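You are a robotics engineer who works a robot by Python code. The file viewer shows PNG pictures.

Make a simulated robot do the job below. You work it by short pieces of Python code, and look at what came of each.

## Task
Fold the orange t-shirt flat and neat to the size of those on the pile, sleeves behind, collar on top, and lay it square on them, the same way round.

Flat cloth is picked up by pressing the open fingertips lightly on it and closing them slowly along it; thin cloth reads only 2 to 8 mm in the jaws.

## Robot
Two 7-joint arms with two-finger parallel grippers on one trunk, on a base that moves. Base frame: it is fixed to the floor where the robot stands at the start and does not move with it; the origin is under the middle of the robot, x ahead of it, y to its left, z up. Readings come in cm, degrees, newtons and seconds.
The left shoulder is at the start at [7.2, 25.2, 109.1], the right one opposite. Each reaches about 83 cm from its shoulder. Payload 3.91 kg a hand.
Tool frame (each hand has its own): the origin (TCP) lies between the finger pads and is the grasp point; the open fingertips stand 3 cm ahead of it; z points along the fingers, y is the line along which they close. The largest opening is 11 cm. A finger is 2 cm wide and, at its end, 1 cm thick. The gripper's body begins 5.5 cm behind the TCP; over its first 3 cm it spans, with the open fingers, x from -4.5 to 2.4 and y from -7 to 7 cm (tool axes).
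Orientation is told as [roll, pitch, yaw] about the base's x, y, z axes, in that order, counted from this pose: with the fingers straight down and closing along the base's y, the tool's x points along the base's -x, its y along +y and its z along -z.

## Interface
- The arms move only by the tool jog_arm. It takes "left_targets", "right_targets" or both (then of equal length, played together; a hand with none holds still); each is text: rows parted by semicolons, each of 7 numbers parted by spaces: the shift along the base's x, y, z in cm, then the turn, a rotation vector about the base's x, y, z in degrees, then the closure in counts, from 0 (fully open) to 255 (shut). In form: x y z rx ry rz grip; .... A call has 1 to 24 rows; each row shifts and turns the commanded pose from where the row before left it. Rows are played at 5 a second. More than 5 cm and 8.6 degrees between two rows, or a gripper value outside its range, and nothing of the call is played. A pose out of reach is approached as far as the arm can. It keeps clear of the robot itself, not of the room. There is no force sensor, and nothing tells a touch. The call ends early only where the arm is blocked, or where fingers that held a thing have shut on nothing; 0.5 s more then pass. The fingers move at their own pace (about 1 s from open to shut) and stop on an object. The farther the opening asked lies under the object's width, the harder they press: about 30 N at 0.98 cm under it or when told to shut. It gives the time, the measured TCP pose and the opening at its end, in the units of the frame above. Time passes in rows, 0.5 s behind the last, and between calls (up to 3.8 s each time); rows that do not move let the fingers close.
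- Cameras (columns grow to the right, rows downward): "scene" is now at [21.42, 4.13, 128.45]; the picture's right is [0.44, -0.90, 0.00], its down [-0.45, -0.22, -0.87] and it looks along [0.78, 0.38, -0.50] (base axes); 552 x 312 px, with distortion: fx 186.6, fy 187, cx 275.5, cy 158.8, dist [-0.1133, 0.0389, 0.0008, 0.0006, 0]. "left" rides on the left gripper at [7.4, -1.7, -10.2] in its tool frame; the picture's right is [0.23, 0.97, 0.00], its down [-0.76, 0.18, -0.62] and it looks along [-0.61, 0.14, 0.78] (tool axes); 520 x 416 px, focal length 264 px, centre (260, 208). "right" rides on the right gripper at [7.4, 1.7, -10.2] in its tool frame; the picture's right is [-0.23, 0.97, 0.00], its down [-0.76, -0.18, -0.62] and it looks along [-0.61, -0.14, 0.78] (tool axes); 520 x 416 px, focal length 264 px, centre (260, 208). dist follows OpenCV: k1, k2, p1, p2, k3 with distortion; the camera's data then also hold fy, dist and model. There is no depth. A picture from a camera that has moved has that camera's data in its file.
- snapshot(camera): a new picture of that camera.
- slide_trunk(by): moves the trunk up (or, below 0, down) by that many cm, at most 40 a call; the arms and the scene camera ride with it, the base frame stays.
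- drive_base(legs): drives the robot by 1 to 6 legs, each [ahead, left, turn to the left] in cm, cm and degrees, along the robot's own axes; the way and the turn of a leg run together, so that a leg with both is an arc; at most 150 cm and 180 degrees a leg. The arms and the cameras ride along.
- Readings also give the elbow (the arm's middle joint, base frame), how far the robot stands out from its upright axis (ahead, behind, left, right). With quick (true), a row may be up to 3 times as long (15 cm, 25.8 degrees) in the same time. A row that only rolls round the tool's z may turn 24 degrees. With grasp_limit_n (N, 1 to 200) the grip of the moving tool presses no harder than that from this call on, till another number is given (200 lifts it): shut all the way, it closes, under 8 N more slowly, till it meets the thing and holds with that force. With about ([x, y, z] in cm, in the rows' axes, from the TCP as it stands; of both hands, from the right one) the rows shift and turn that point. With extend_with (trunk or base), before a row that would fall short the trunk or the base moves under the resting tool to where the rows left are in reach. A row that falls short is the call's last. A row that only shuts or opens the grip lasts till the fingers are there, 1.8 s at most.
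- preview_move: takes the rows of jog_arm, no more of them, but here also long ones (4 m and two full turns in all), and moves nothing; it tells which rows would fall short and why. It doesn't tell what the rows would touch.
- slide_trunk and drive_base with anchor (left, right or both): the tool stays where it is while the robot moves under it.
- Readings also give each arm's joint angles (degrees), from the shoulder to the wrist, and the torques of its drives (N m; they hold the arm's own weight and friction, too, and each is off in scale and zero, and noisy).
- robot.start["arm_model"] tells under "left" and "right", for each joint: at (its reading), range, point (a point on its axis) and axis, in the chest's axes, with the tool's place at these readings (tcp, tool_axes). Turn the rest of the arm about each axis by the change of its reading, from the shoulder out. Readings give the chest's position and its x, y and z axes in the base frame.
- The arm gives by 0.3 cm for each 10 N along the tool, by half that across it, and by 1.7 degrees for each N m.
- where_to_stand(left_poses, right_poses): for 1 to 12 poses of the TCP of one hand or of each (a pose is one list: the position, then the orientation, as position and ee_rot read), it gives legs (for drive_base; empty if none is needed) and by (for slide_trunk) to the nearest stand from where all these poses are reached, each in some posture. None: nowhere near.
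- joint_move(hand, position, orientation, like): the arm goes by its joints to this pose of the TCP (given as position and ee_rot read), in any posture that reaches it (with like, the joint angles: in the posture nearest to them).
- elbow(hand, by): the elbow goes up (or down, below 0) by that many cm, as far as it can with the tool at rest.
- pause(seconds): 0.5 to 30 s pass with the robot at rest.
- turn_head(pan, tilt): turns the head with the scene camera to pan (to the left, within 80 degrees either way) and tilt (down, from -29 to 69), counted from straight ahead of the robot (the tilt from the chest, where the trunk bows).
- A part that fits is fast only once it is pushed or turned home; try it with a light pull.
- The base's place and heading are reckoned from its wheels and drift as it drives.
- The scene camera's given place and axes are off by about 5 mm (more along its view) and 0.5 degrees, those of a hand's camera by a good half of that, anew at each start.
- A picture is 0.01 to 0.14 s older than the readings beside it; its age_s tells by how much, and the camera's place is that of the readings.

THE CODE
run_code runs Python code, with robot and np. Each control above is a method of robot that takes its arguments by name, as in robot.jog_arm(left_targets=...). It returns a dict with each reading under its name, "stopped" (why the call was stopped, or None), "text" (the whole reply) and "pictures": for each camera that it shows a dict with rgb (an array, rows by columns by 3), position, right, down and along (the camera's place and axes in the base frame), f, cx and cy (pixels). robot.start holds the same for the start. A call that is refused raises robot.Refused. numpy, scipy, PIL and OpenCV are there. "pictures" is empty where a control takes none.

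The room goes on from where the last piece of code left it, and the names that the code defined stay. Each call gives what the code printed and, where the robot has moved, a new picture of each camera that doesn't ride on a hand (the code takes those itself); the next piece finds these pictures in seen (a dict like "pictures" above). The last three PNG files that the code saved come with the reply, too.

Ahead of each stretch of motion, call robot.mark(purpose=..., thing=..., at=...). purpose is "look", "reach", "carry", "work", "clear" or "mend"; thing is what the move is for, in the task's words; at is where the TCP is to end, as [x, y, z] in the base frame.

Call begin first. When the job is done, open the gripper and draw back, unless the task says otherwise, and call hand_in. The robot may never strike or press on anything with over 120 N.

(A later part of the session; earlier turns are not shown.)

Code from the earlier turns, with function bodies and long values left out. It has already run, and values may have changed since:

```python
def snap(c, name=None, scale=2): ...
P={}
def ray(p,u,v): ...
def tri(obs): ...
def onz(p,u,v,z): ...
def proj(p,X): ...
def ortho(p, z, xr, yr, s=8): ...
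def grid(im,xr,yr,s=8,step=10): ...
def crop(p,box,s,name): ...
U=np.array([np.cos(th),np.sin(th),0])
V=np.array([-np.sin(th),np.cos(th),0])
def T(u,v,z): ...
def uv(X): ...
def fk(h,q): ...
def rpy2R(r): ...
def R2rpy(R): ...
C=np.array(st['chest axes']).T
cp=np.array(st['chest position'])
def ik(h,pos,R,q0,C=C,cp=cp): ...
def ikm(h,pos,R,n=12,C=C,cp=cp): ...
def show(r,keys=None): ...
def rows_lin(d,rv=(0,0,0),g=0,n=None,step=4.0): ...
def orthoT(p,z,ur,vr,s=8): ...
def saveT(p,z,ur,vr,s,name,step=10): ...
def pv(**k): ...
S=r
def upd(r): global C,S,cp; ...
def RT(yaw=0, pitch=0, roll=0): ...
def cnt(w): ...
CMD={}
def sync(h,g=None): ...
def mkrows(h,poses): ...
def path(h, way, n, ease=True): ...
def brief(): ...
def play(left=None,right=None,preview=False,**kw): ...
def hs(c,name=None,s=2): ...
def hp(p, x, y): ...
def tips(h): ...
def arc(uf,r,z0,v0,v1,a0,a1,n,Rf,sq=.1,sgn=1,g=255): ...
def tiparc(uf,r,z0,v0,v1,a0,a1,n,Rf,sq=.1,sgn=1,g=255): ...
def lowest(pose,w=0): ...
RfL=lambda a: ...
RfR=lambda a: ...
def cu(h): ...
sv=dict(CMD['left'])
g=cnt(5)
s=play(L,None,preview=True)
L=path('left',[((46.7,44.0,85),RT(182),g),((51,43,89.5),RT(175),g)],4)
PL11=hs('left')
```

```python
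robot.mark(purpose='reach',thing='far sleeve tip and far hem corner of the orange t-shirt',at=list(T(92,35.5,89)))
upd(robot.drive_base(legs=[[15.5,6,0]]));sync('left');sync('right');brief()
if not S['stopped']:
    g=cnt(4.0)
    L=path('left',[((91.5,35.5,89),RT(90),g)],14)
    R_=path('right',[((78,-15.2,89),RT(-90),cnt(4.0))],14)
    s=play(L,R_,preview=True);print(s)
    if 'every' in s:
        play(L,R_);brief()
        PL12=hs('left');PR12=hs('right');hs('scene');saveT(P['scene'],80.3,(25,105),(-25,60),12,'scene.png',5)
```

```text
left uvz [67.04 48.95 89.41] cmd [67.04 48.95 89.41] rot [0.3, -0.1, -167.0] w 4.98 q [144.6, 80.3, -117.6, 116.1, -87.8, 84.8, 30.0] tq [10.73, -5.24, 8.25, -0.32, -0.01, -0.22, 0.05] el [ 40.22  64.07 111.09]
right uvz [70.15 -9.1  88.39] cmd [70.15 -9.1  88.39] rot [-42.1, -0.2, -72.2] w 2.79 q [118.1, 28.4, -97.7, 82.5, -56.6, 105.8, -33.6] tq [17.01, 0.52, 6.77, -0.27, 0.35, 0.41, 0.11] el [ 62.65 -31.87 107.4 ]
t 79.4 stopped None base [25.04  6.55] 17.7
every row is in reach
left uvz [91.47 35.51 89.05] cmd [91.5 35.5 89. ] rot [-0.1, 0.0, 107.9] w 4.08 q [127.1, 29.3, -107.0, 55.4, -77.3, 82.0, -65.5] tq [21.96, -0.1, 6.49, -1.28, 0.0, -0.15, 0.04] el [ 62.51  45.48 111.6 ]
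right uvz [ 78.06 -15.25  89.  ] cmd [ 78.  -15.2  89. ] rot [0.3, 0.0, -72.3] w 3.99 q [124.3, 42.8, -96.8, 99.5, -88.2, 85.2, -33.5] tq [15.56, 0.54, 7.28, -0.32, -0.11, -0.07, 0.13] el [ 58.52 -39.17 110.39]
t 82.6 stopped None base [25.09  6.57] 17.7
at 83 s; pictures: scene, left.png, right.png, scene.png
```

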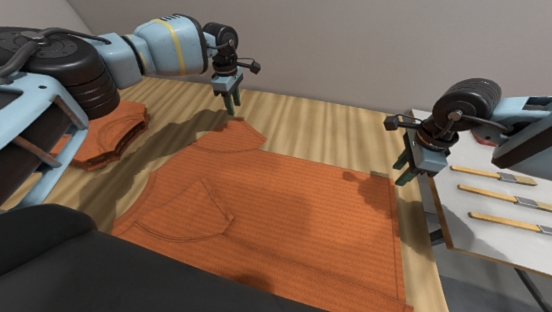

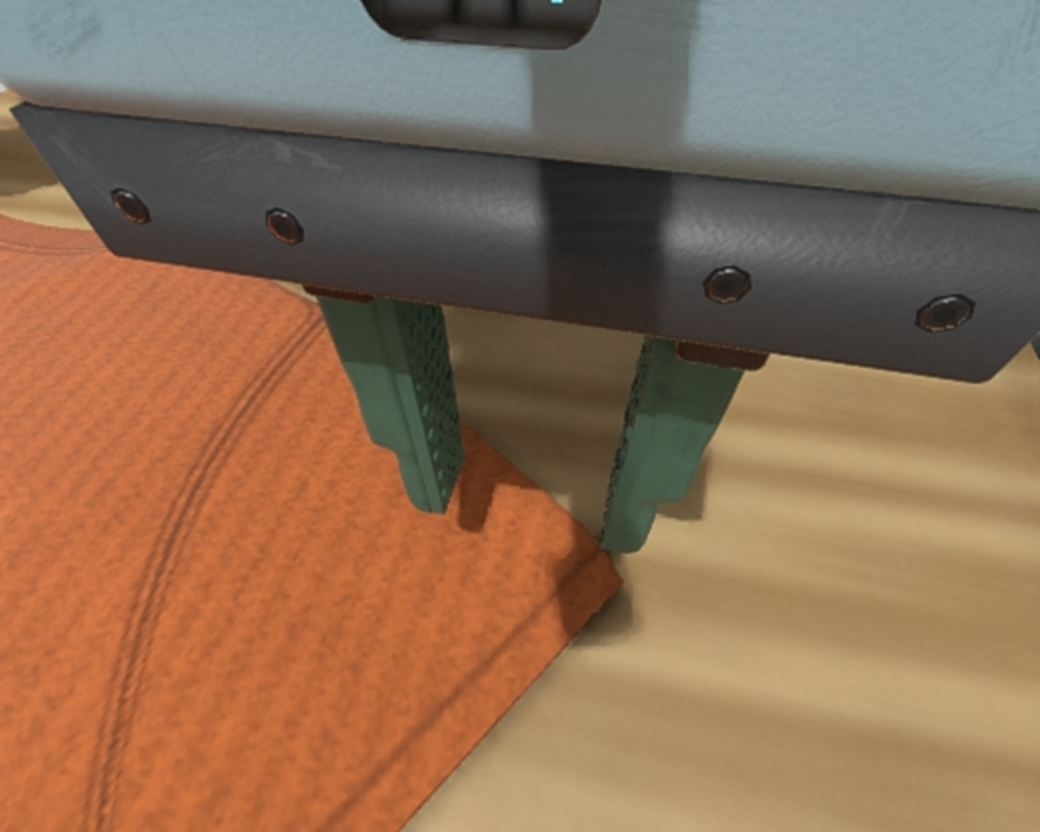

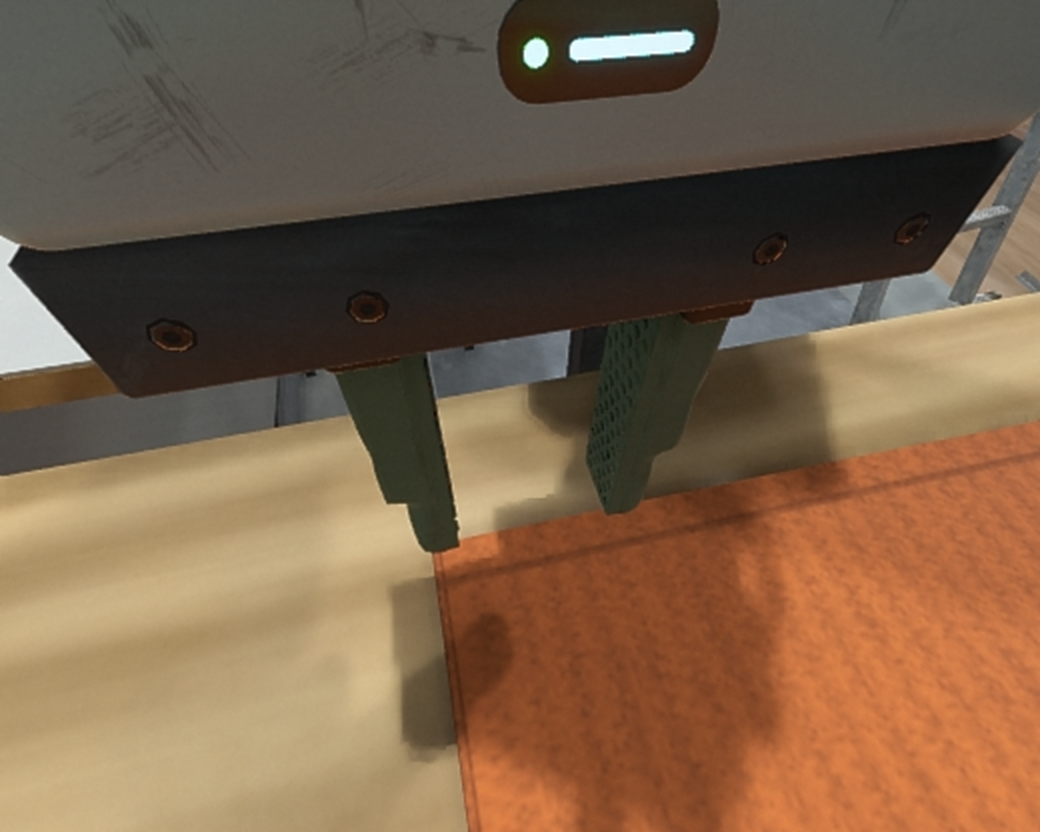

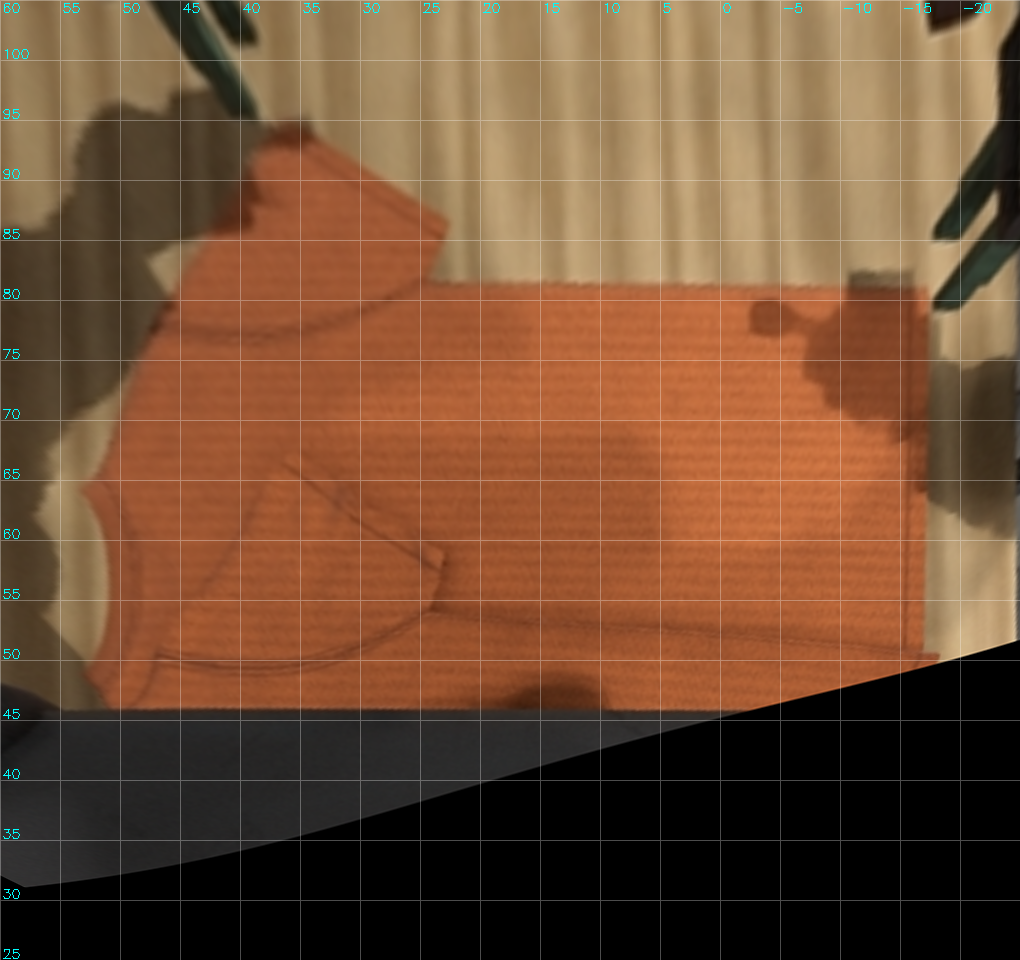

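```python
for z in [80.1,80.4]:
    print(z,[uv(onz(PL12,*hp(PL12,*a),z)) for a in [(624,581),(400,831),(470,428)]])
    print(z,[uv(onz(PR12,*hp(PR12,*a),z)) for a in [(432,545),(467,831),(1039,421)]])
```

```text
80.1 [array([95.28, 36.22, 80.1 ]), array([89.83, 27.45, 80.1 ]), array([87.69, 41.76, 80.1 ])]
80.1 [array([ 81.14, -17.3 ,  80.1 ]), array([81.3 , -8.36, 80.1 ]), array([ 53.28, -16.89,  80.1 ])]
80.4 [array([95.25, 36.09, 80.4 ]), array([89.88, 27.47, 80.4 ]), array([87.78, 41.56, 80.4 ])]
80.4 [array([ 81.12, -17.16,  80.4 ]), array([81.28, -8.36, 80.4 ]), array([ 53.69, -16.75,  80.4 ])]
at 83 s; pictures: none, as the robot has not moved
```

```python
L=path('left',[((91.7,35.8,83.15),RT(90),g)],6)
R_=path('right',[((78.2,-15.4,83.4),RT(-90),g)],6)
play(L,R_);brief()
hs('left');hs('right')
```

```text
left uvz [91.6  35.84 83.24] cmd [91.7  35.8  83.15] rot [0.0, 0.1, 107.7] w 3.78 q [122.1, 28.0, -109.6, 52.7, -77.1, 76.0, -67.2] tq [21.99, 0.56, 6.25, -1.39, -0.1, -0.21, 0.08] el [ 62.82  44.85 109.  ]
right uvz [ 78.15 -15.41  83.53] cmd [ 78.2 -15.4  83.4] rot [0.2, 0.0, -72.3] w 3.99 q [119.6, 42.0, -100.1, 97.9, -92.2, 79.4, -33.9] tq [14.46, 0.9, 6.43, -0.04, -0.13, 0.0, 0.14] el [ 58.74 -38.81 108.2 ]
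t 85.4 stopped None base [25.09  6.57] 17.7
at 85 s; pictures: scene, left.png, right.png
```

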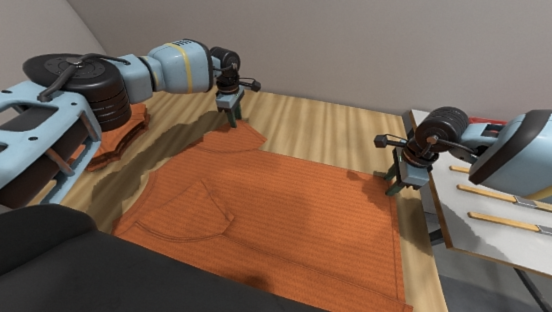

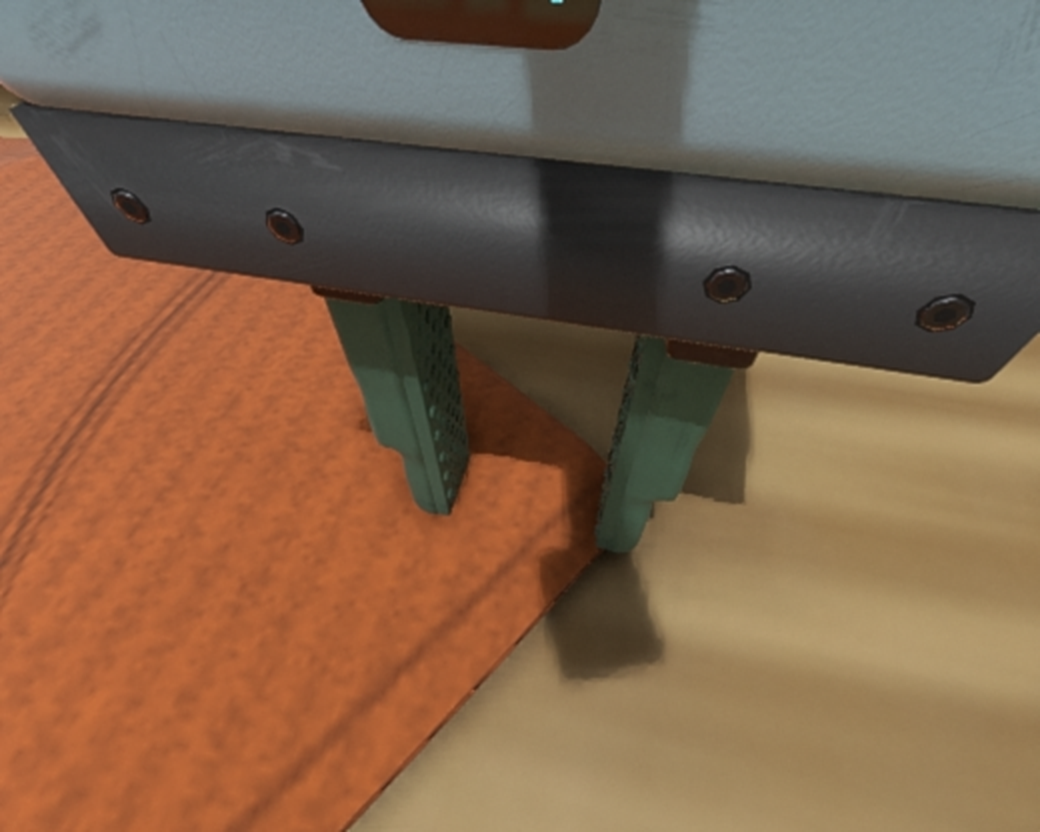

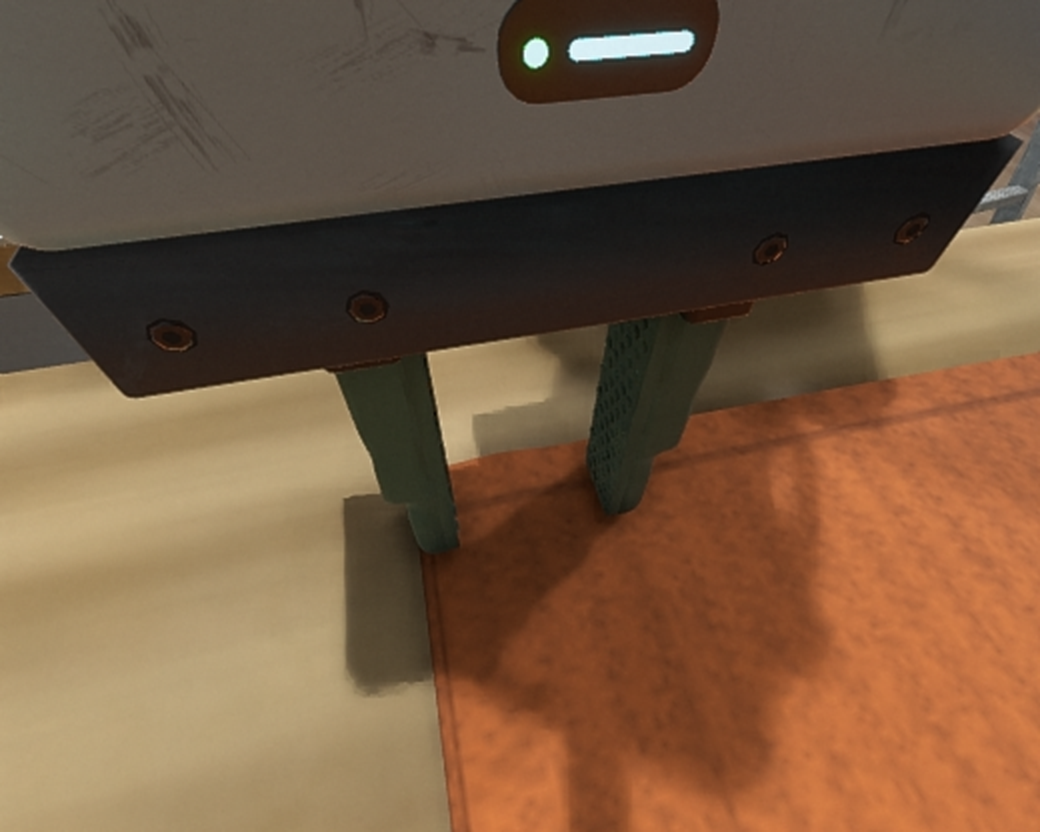

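```python
robot.mark(purpose='work',thing='pinch the far side of the orange t-shirt',at=list(T(90,35.8,83)))
L0=[(T(91.7,35.8,82.92),RT(90),g)];R0_=[(T(78.2,-15.4,83.35),RT(-90),g)]
play(L0,R0_);brief()
L=path('left',[((90.1,35.8,82.95),RT(90),255)],8,ease=False)
R_=path('right',[((76.5,-15.4,83.35),RT(-90),255)],8,ease=False)
play(L,R_);brief()
hs('left');hs('right')
```

```text
left uvz [91.59 35.84 83.13] cmd [91.7  35.8  82.92] rot [-0.2, 0.1, 107.7] w 3.78 q [121.9, 28.1, -109.6, 52.8, -77.2, 75.7, -67.1] tq [20.18, 0.2, 5.27, -1.12, -0.04, -0.23, 0.11] el [ 62.81  44.85 108.91]
right uvz [ 78.17 -15.4   83.51] cmd [ 78.2  -15.4   83.35] rot [0.2, 0.0, -72.3] w 3.99 q [119.5, 41.9, -100.1, 97.6, -92.2, 79.4, -34.0] tq [13.96, -0.04, 6.41, -0.36, -0.17, -0.25, 0.12] el [ 58.77 -38.7  108.21]
t 86.2 stopped None base [25.09  6.57] 17.7
left uvz [90.03 35.83 83.13] cmd [90.1  35.8  82.95] rot [-0.2, 0.1, 107.8] w 0.39 q [123.1, 31.5, -110.1, 60.1, -78.4, 74.8, -63.2] tq [19.85, 0.01, 5.26, -0.63, 0.04, -0.12, 0.12] el [ 62.06  46.67 109.5 ]
right uvz [ 76.55 -15.43  83.52] cmd [ 76.5  -15.4   83.35] rot [0.2, 0.0, -72.2] w 0.63 q [119.5, 43.8, -100.1, 101.9, -93.0, 79.5, -31.6] tq [13.66, 0.72, 6.22, 0.58, -0.03, 0.08, 0.11] el [ 58.08 -39.54 108.23]
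t 88.4 stopped None base [25.09  6.57] 17.7
at 88 s; pictures: scene, left.png, right.png
```

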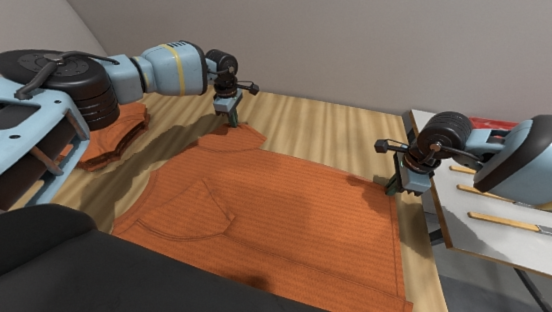

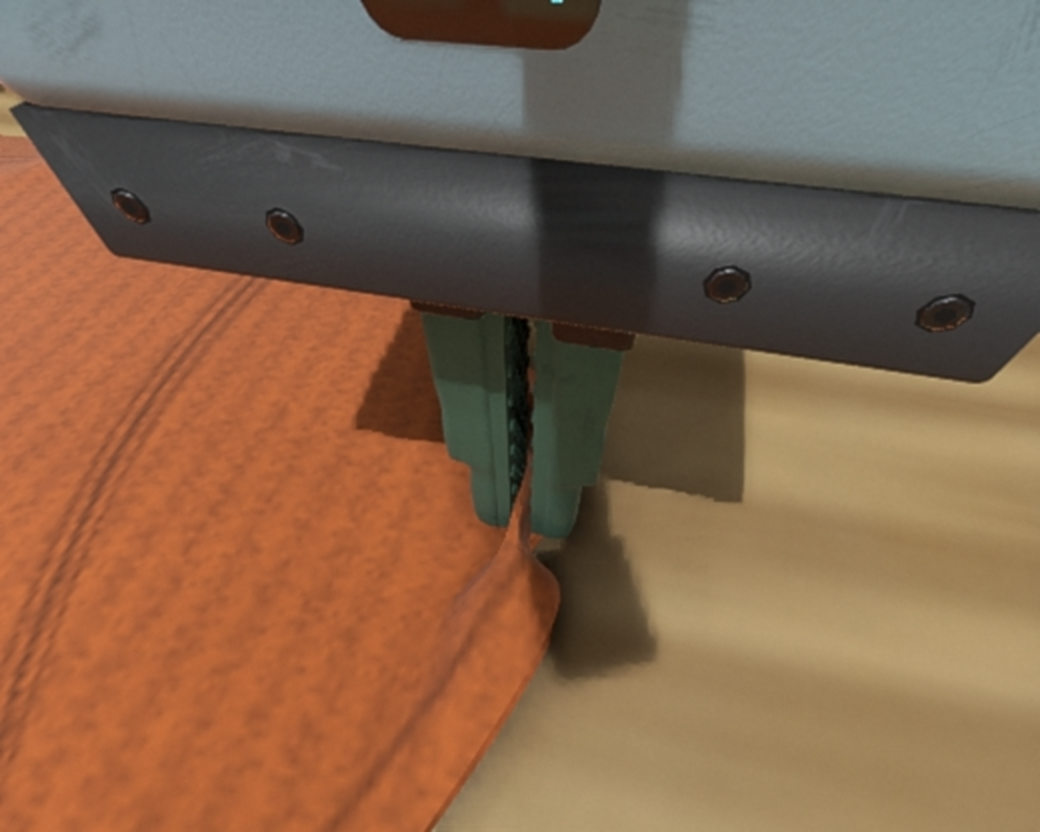

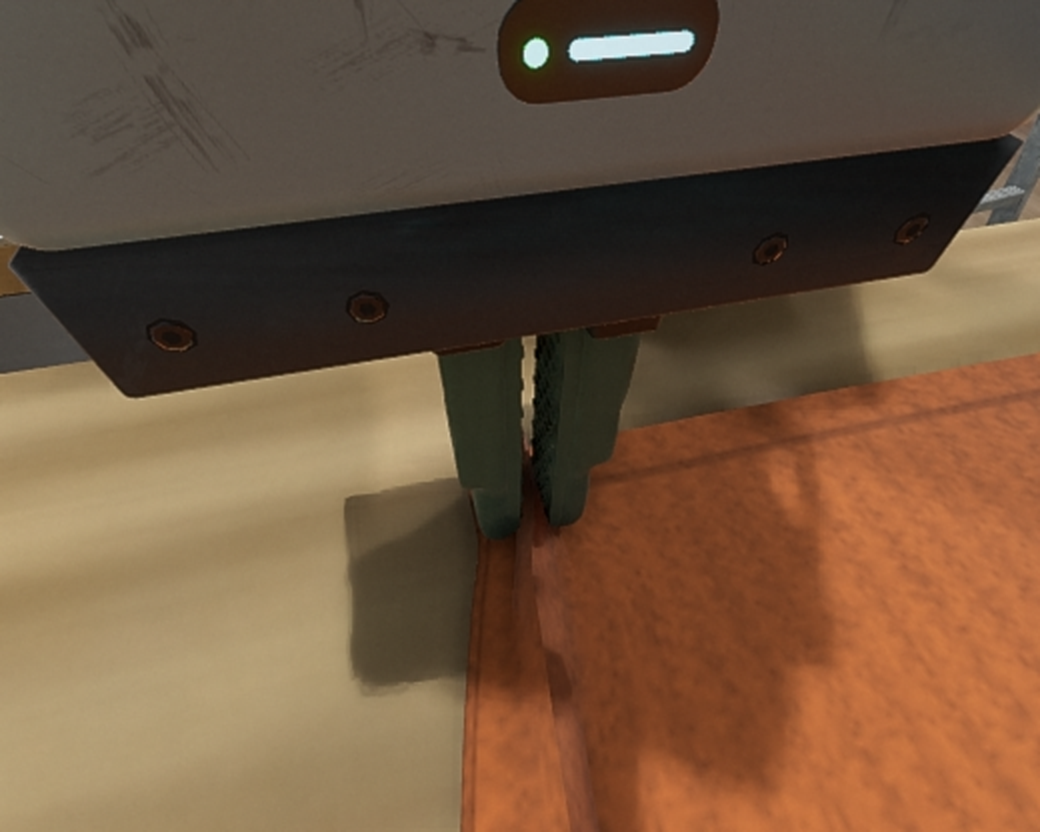

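```python
def tippath(uf,r,z0,v0,v1,a0,a1,n,Rf,ff,sgn=-1,g=255):
    out=[]
    for k in range(1,n+1):
        a=a0+(a1-a0)*k/n;t=np.radians(a);rr=r*ff(t)
        u=uf-sgn*rr*np.cos(t);z=z0+rr*np.sin(t);v=v0+(v1-v0)*(1-np.cos(t))/2
        R=Rf(a);out.append((u*U+v*V+np.array([0,0,z])-3*R[:,2],R,g))
    return out
ffL=lambda t:1-.04*np.sin(t)**2-(.06 if t<np.pi/2 else .14)*abs(np.sin(2*t))
ffR=lambda t:1.0
tl=lambda a:-np.interp(a,[0,55,100,180],[0,38,65,62])
tr=lambda a:-np.interp(a,[0,55,100,180],[0,38,65,62])
robot.mark(purpose='work',thing='fold the far side of the orange t-shirt',at=list(T(79,35.8,96)))
L=tippath(71.2,18.8,80.15,35.8,36.3,0,55,9,lambda a:RT(90,tl(a)),ffL)
R_=tippath(70.1,6.4,80.55,-15.4,-15.3,0,55,9,lambda a:RT(-90,tr(a)),ffR)
s=play(L,R_,preview=True);print(s,min(lowest(a) for a in R_))
if 'every' in s:
    play(L,R_);brief()
    if not S['stopped'] and S['left_gripper_width']>.15 and S['right_gripper_width']>.15:
        upd(robot.drive_base(legs=[[-21,0,0]],anchor='both'));brief()
    hs('left');hs('right');hs('scene')
```

```text
every row is in reach 88.18103416182707
left uvz [79.17 35.96 96.71] cmd [79.24 35.91 96.63] rot [-38.2, 0.0, 107.8] w 0.36 q [143.7, 63.4, -112.1, 123.5, -117.2, 65.3, -22.5] tq [13.35, -3.84, 8.41, -1.46, -0.55, -0.53, 0.06] el [ 48.63  60.23 114.72]
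right uvz [ 71.92 -15.45  88.23] cmd [ 71.92 -15.38  88.16] rot [37.8, 0.1, -72.1] w 0.39 q [121.5, 56.8, -103.9, 137.4, -137.7, 77.3, -1.2] tq [11.56, 0.68, 6.14, 0.73, -0.71, 0.1, 0.12] el [ 52.77 -44.99 108.6 ]
t 90.6 stopped None base [25.09  6.57] 17.7
left uvz [79.95 35.43 96.65] cmd [79.24 35.91 96.63] rot [-38.1, 0.1, 107.3] w 0.36 q [132.4, 35.5, -107.8, 67.6, -99.6, 52.0, -51.2] tq [22.6, -0.61, 7.82, -1.53, -0.35, -0.74, 0.11] el [ 40.34  48.48 114.21]
right uvz [ 72.45 -15.88  88.18] cmd [ 71.92 -15.38  88.16] rot [38.1, 0.2, -72.5] w 0.39 q [120.7, 38.6, -100.7, 89.7, -123.9, 58.2, -26.0] tq [16.87, 0.48, 7.37, 0.21, -0.79, -0.28, 0.18] el [ 39.26 -37.37 108.69]
t 95.5 stopped None base [4.66 6.3 ] 17.4
at 96 s; pictures: scene, left.png, right.png, scene.png
```

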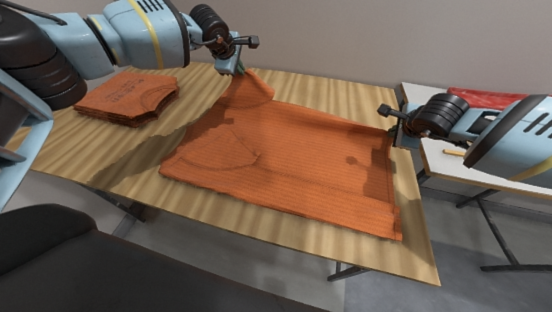

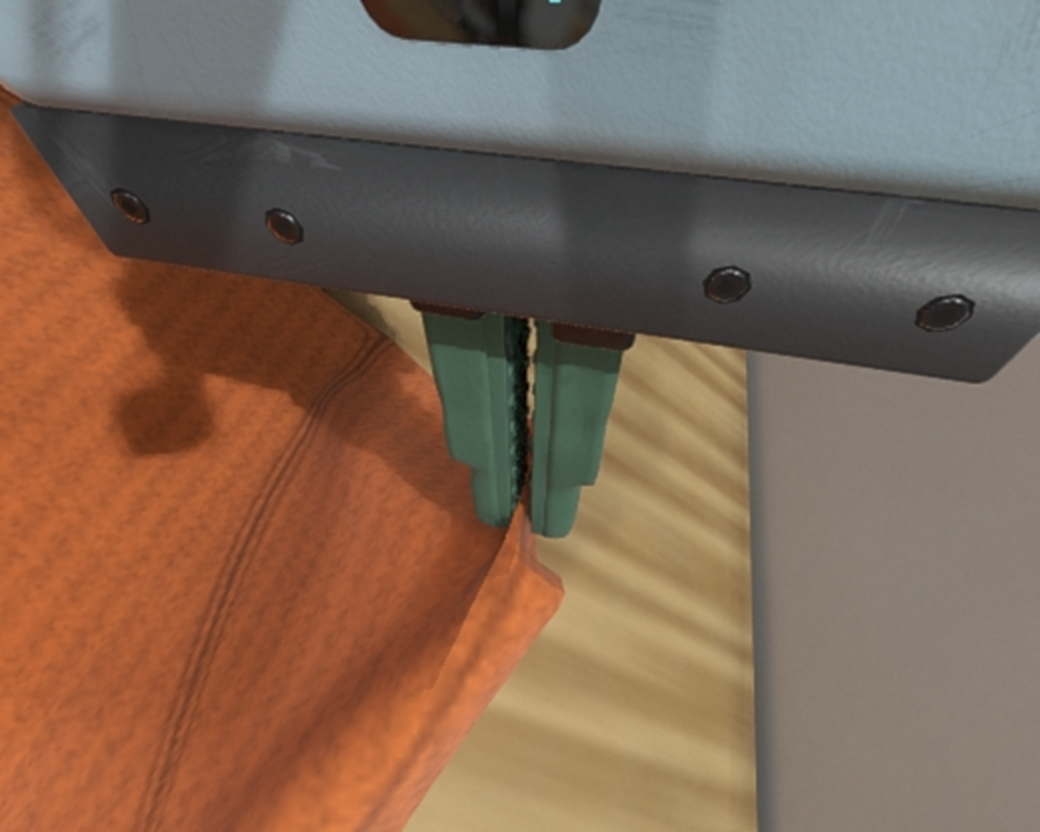

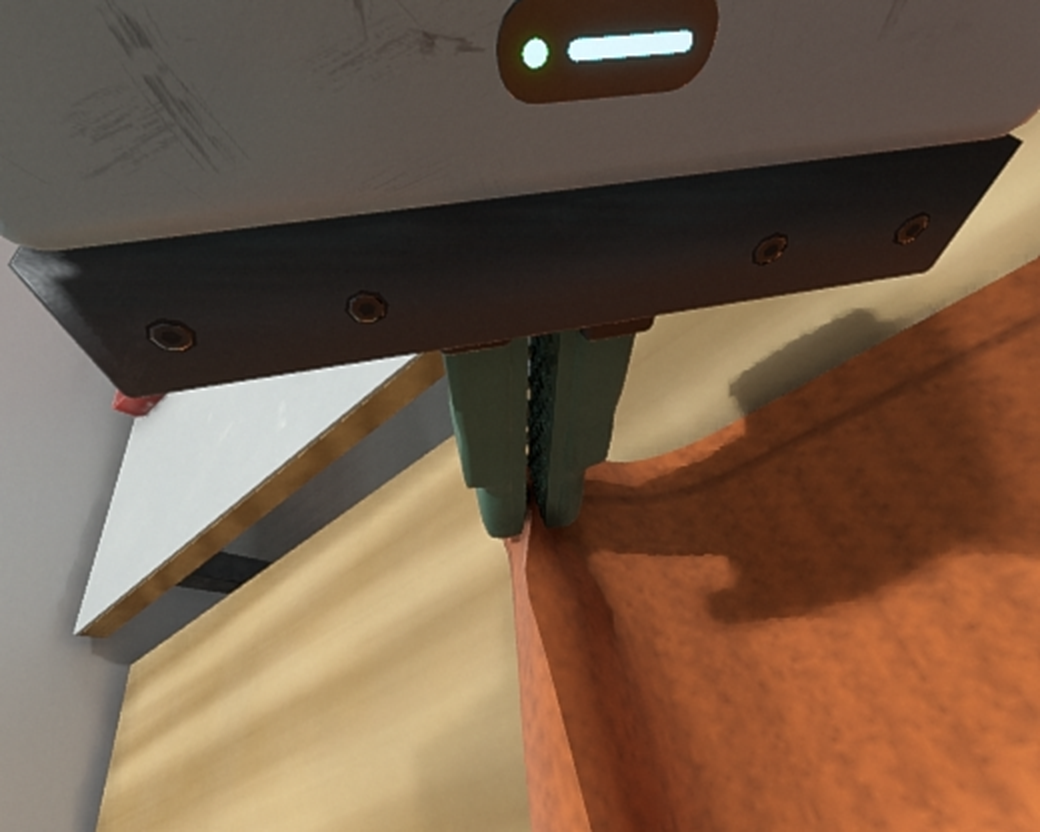

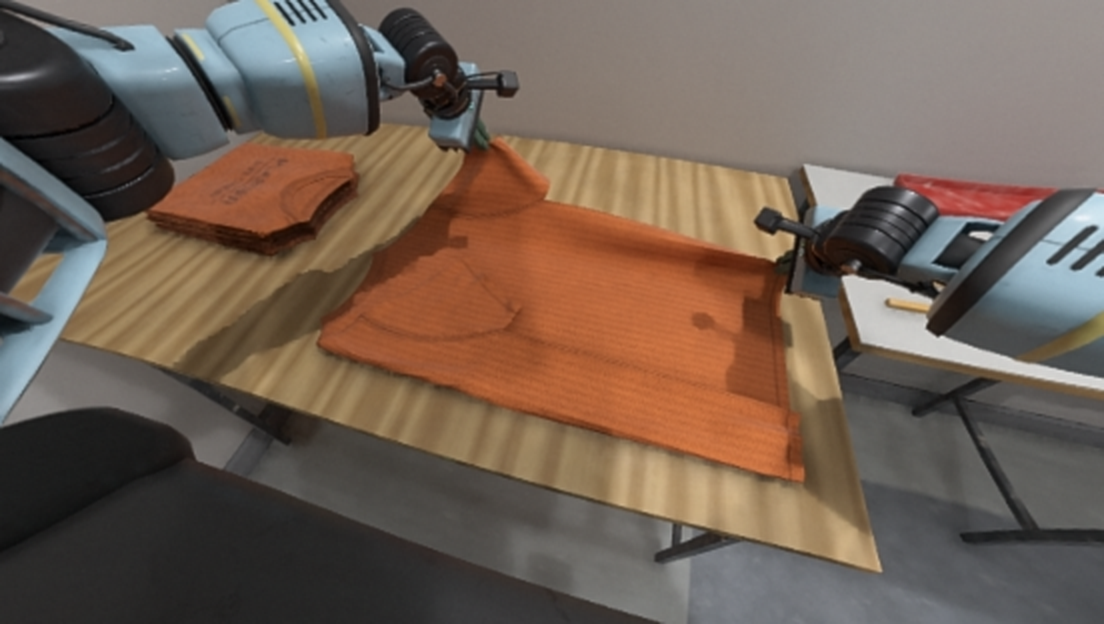

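```python
sync('left');sync('right')
saveT(P['scene'],80.3,(25,105),(-28,60),11,'o1.png',5)
robot.mark(purpose='work',thing='fold the far side of the orange t-shirt',at=list(T(52,36,86)))
L=tippath(71.2,18.8,80.15,35.8,36.3,55,160,18,lambda a:RT(90,tl(a)),ffL)
R_=tippath(70.1,6.4,80.55,-15.4,-15.3,55,135,18,lambda a:RT(-90,tr(a)),ffR)
s=play(L,R_,preview=True);print(s,min(lowest(a) for a in R_),min(lowest(a) for a in L))
if 'every' in s:
    play(L,R_);brief()
    hs('left');hs('right');hs('scene');saveT(P['scene'],80.6,(25,105),(-28,60),11,'scene.png',5)
```

```text
left hand would fall short: row 14, 15, 16, 17, 18 (row 14: joint 5 at its end (1 is at the shoulder); short by 1.5 cm and 0.0 degrees; another posture of the arm reaches the last pose; with extend_with the robot looks for a place from which the rows are in reach)
right hand would fall short: row 10, 14, 18 (row 10: joint 5 at its end (1 is at the shoulder); short by 0.6 cm and 3.0 degrees; another posture of the arm reaches the last pose; with extend_with the robot looks for a place from which the rows are in reach) 82.56852266607541 83.64006490873811
at 96 s; pictures: scene, o1.png
```

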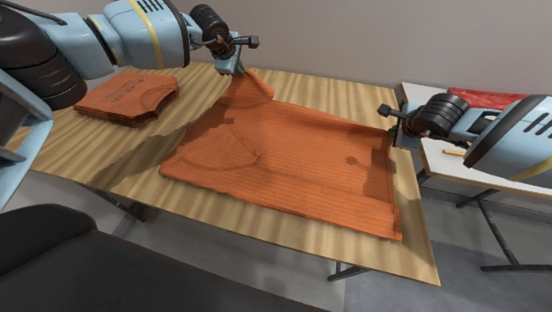

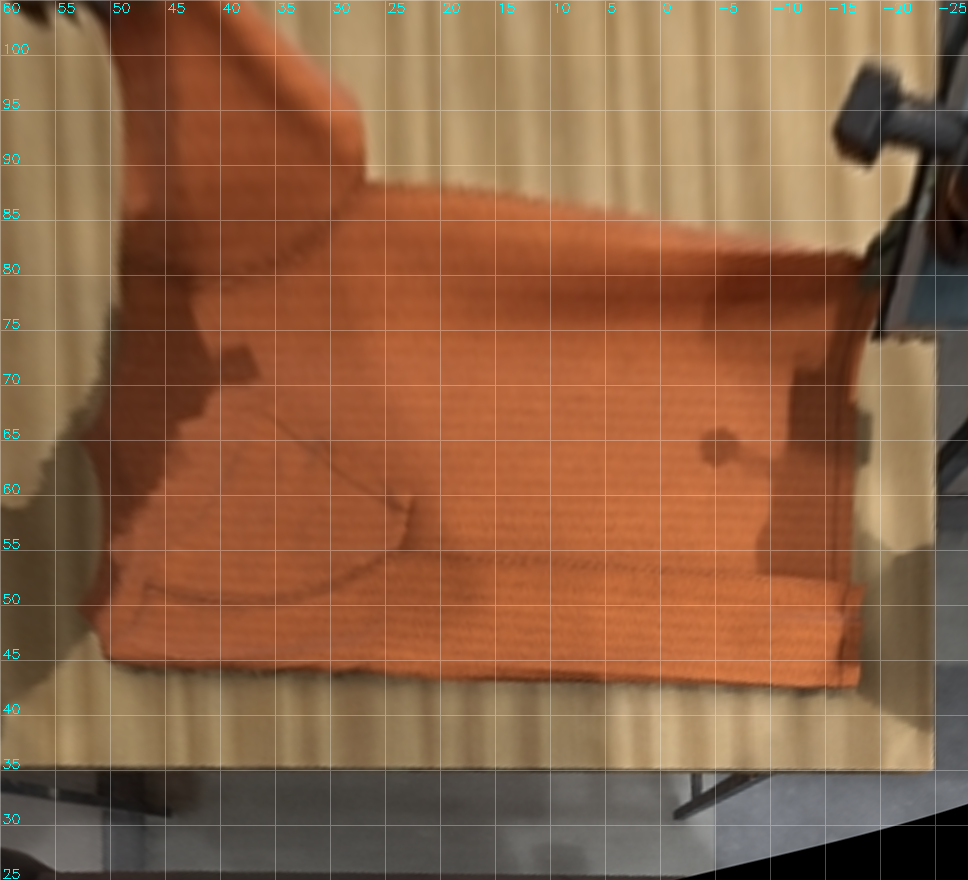

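```python
for tL,tR in [(55,55),(50,50),(45,58),(40,56)]:
    tl=lambda a:-np.interp(a,[0,55,100,130,180],[0,38,62,tL+3,tL])
    tr=lambda a:-np.interp(a,[0,55,100,180],[0,38,tR,tR])
    L=tippath(72.1,18.8,80.15,35.5,36.0,55,160,18,lambda a:RT(90,tl(a)),ffL)
    R_=tippath(70.7,6.4,80.55,-15.8,-15.6,55,135,18,lambda a:RT(-90,tr(a)),ffR)
    print(tL,tR,play(L,R_,preview=True))
for h,ps in(('left',L),('right',R_)):
    q=np.array(S[h+'_joint angles'])
    for p,R,_ in ps[2::3]:
        q,e=ik(h,p,R,q,C,cp);print(h,uv(p),q,e,uv(C@fk(h,q)[2][3]+cp))
```

```text
55 55 every row is in reach
50 50 every row is in reach
45 58 every row is in reach
40 56 every row is in reach
left [75.15 35.67 98.84] [ 135.1   46.7 -107.1   90.  -118.4   51.7  -32.7] 0.0 [ 36.35  53.76 114.56]
left [69.59 35.75 99.85] [ 133.9   56.8 -105.1  109.1 -137.2   54.9  -18.1] 0.0 [ 32.32  57.8  113.15]
left [64.58 35.83 97.61] [ 131.9   62.8 -105.9  120.6 -144.4   58.6  -12.1] 0.0 [ 29.66  59.84 111.83]
left [60.86 35.89 95.19] [ 133.7   64.5 -106.9  123.7 -131.9   62.7  -17.5] 0.0 [ 28.74  60.36 112.13]
left [57.41 35.95 92.1 ] [ 131.7   67.1 -108.8  128.8 -132.8   64.2  -15.5] 0.0 [ 27.54  61.12 111.19]
left [54.13 35.98 88.23] [ 127.2   69.7 -111.5  133.7 -140.4   64.2  -10.7] 0.0 [ 26.28  61.82 109.68]
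right [ 71.   -15.74  88.68] [ 120.    41.5 -100.6   96.8 -132.9   58.6  -19.2] 0.0 [ 38.26 -38.76 108.36]
right [ 69.37 -15.71  88.86] [ 118.3   44.4 -100.4  103.5 -142.7   59.8  -12.4] 0.0 [ 37.18 -40.08 107.61]
right [ 67.72 -15.69  88.69] [ 115.7   46.8 -100.3  109.3 -152.9   61.5   -6.1] 0.0 [ 36.17 -41.14 106.52]
right [ 66.2  -15.67  88.3 ] [ 114.2   48.3 -100.5  113.1 -157.8   63.3   -3.1] 0.0 [ 35.5  -41.78 105.93]
right [ 64.85 -15.65  87.67] [ 113.3   49.2 -100.9  115.6 -159.6   64.7   -1.7] 0.0 [ 35.08 -42.16 105.57]
right [ 63.69 -15.63  86.75] [ 112.    49.9 -101.4  117.5 -161.7   65.7   -0.2] 0.0 [ 34.7  -42.45 105.05]
at 96 s; pictures: scene
```

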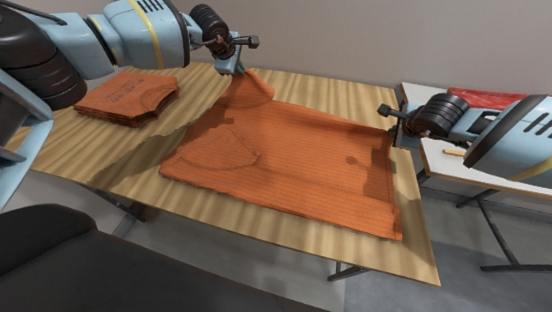

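```python
tL,tR=54,55
tl=lambda a:-np.interp(a,[0,55,100,130,180],[0,38,62,tL+3,tL])
tr=lambda a:-np.interp(a,[0,55,100,180],[0,38,tR,tR])
L=tippath(72.1,18.8,80.15,35.5,36.0,55,160,18,lambda a:RT(90,tl(a)),ffL)
R_=tippath(70.7,6.4,80.55,-15.8,-15.6,55,135,18,lambda a:RT(-90,tr(a)),ffR)
s=play(L,R_,preview=True);print(s,min(lowest(a) for a in R_),min(lowest(a) for a in L))
if 'every' in s:
    play(L,R_);brief()
    hs('left');hs('right');hs('scene');saveT(P['scene'],80.6,(25,105),(-28,60),11,'scene.png',5)
```

```text
every row is in reach 84.21681879855485 85.07427748202586
left uvz [53.57 36.1  87.66] cmd [53.64 35.98 87.68] rot [-55.2, -0.2, 107.7] w 0.36 q [51.0, 64.4, -36.4, 138.2, -164.1, 70.9, -26.5] tq [9.83, 8.49, 6.47, 3.14, -0.68, -0.43, 0.07] el [19.98 60.91 95.01]
right uvz [ 63.68 -15.68  86.81] cmd [ 63.72 -15.63  86.8 ] rot [55.0, -0.2, -72.1] w 0.39 q [113.5, 49.7, -102.6, 117.4, -159.9, 65.4, -0.5] tq [13.27, 1.38, 7.75, 1.28, -0.98, 0.1, 0.2] el [ 34.81 -42.37 105.6 ]
t 101.9 stopped None base [4.65 6.3 ] 17.4
at 103 s; pictures: scene, left.png, right.png, scene.png
```

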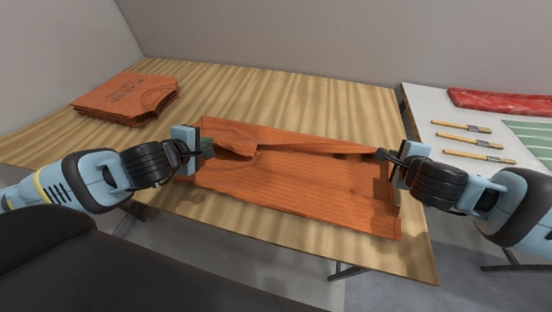

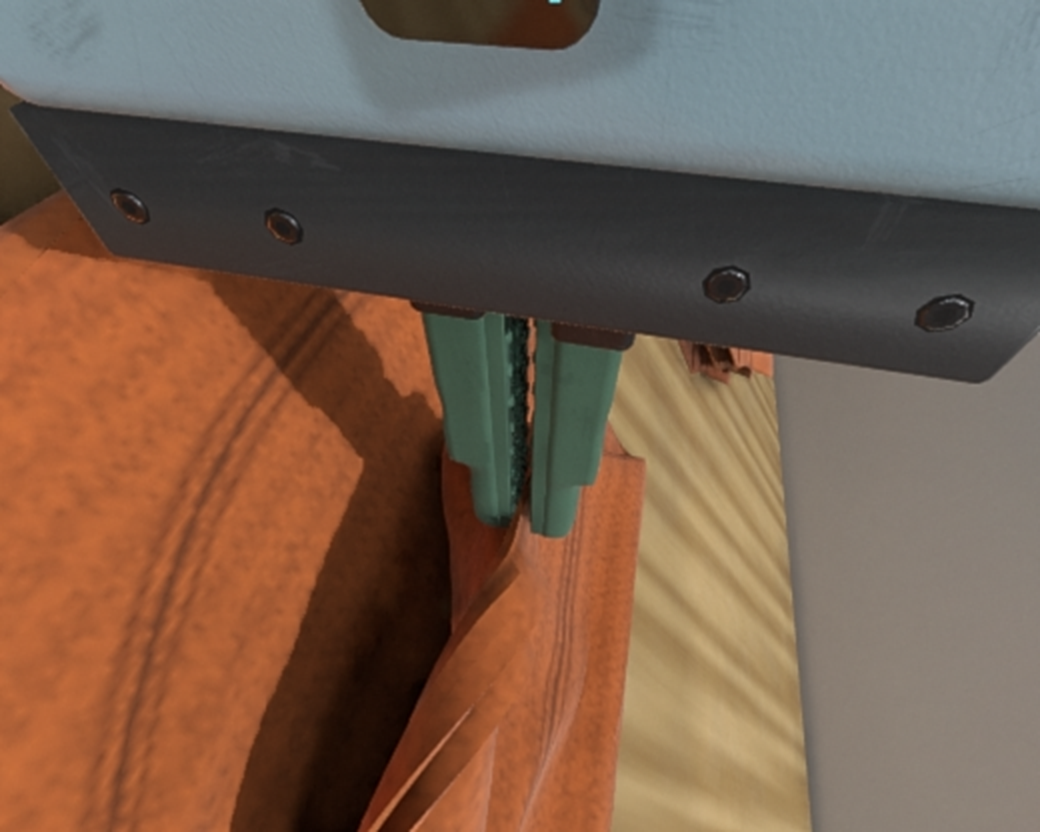

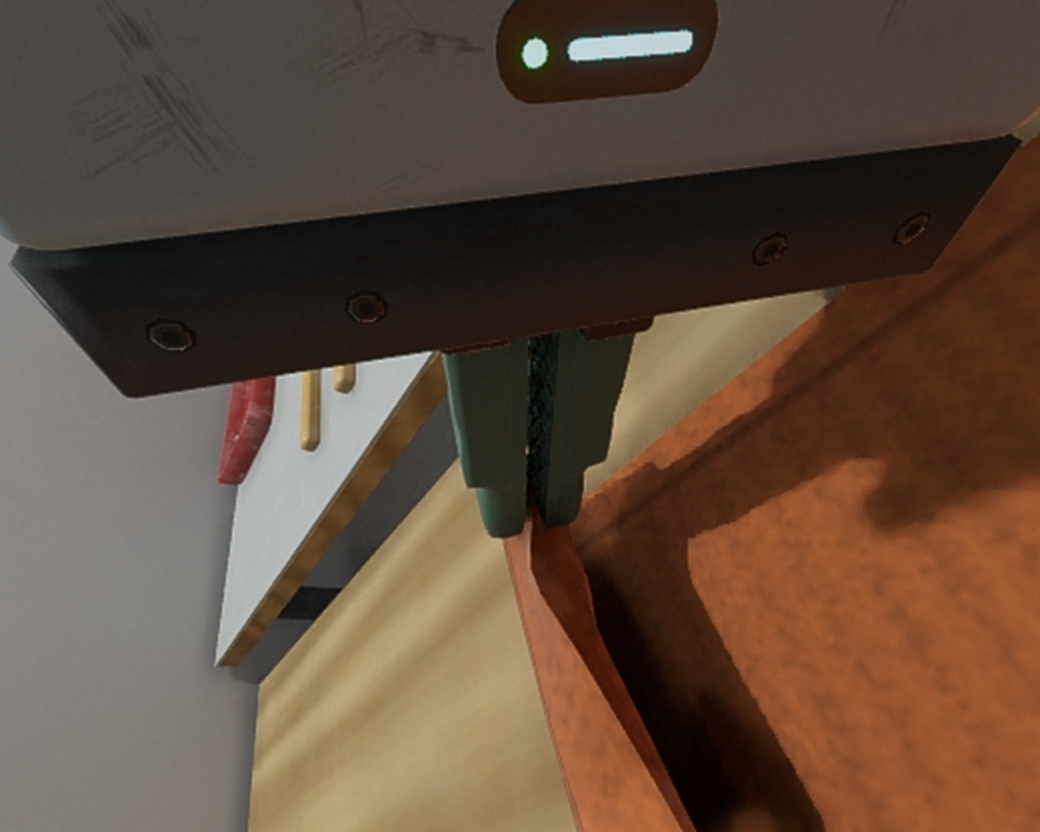

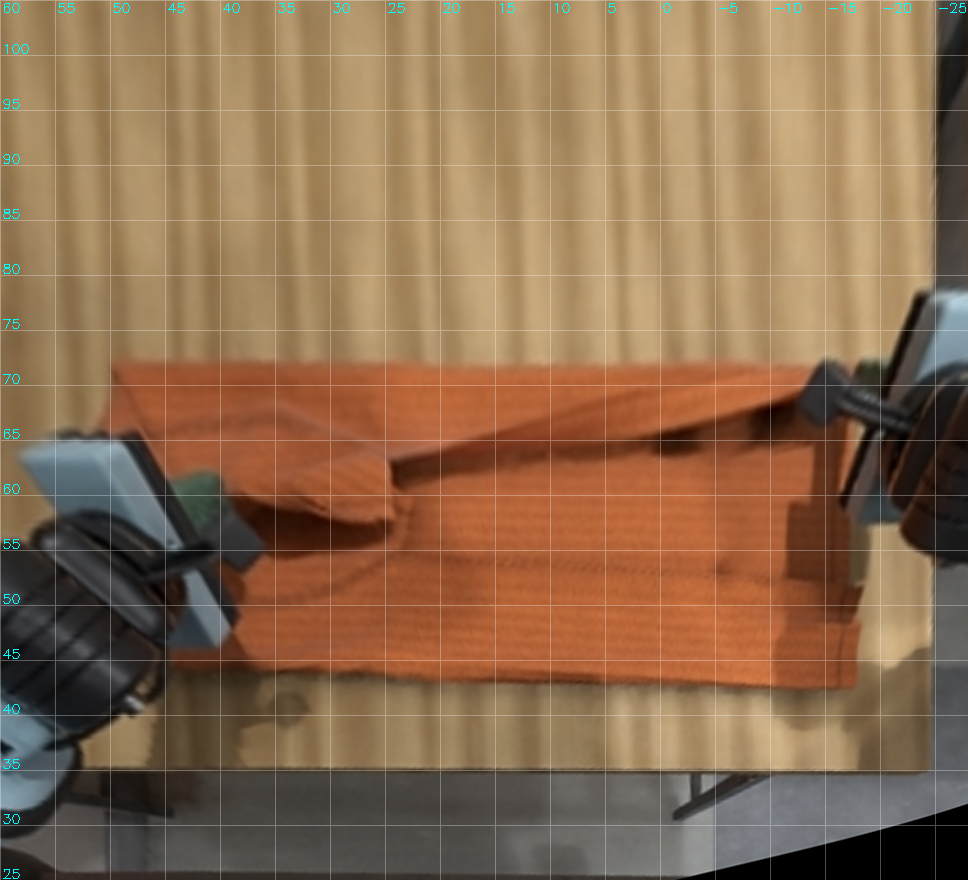

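```python
l=cu('left');rr=cu('right');RL=CMD['left']['R'];RR=CMD['right']['R']
L=path('left',[(l+[-0.5,0,-2.0],RT(90,-53),255)],3);R_=path('right',[(rr+[-0.9,0,-0.9],RR,255)],3)
s=play(L,R_,preview=True);print(s,lowest(L[-1]),lowest(R_[-1]))
if 'every' in s:
    play(L,R_);brief()
    hs('scene');saveT(P['scene'],80.6,(25,105),(-28,60),11,'o1.png',5)
    robot.mark(purpose='clear',thing='far side of the orange t-shirt',at=list(T(*(l+[-3,0,4]))))
    l=cu('left');rr=cu('right');g=cnt(2.8);RL=CMD['left']['R']
    L=[(T(*l),RL,g)];R_=[(T(*rr),RR,g)]
    sv={h:dict(CMD[h]) for h in CMD};CMD['left']['g']=CMD['right']['g']=g
    L+=path('left',[(l+[-3,0,1.5],RT(90,-46),g),(l+[-3,0,7],RT(90,-25),g)],6);R_+=path('right',[(rr+[-4,0,1.5],RT(-90,-48),g),(rr+[-5,0,6],RT(-90,-25),g)],6)
    CMD.update(sv)
    s=play(L,R_,preview=True);print(s)
    if 'every' in s:
        play(L,R_);brief()
        hs('scene');saveT(P['scene'],80.6,(25,105),(-28,60),11,'o2.png',5)
```

```text
every row is in reach 83.40293138070264 83.31681879855485
left uvz [53.13 36.   85.74] cmd [53.14 35.98 85.68] rot [-53.0, -0.1, 107.6] w 0.36 q [41.2, 57.4, -26.2, 137.2, -164.1, 72.5, -35.0] tq [9.26, 8.55, 6.01, 4.32, -0.67, -0.59, 0.14] el [18.3  58.93 90.9 ]
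right uvz [ 62.76 -15.61  85.9 ] cmd [ 62.82 -15.63  85.9 ] rot [55.0, -0.2, -72.1] w 0.39 q [112.3, 50.1, -103.1, 118.6, -161.9, 66.1, 0.8] tq [13.6, 1.37, 6.9, 1.65, -0.84, 0.02, 0.06] el [ 34.56 -42.51 105.12]
t 104.1 stopped None base [4.65 6.3 ] 17.4
every row is in reach
left uvz [50.13 36.03 92.74] cmd [50.14 35.98 92.68] rot [-25.0, 0.0, 107.8] w 2.76 q [69.5, 56.0, -27.9, 134.1, -121.4, 105.4, -37.2] tq [11.11, 6.31, 6.53, 1.43, -0.49, -0.53, 0.1] el [26.62 58.35 95.43]
right uvz [ 57.79 -15.62  91.94] cmd [ 57.82 -15.63  91.9 ] rot [25.2, -0.2, -72.1] w 2.79 q [126.5, 50.2, -97.3, 117.7, -111.5, 76.6, -19.7] tq [13.26, -0.09, 7.41, -0.04, -0.56, -0.1, 0.18] el [ 34.86 -42.59 111.19]
t 106.5 stopped None base [4.65 6.3 ] 17.4
at 106 s; pictures: scene, o1.png, scene.png, o2.png
```

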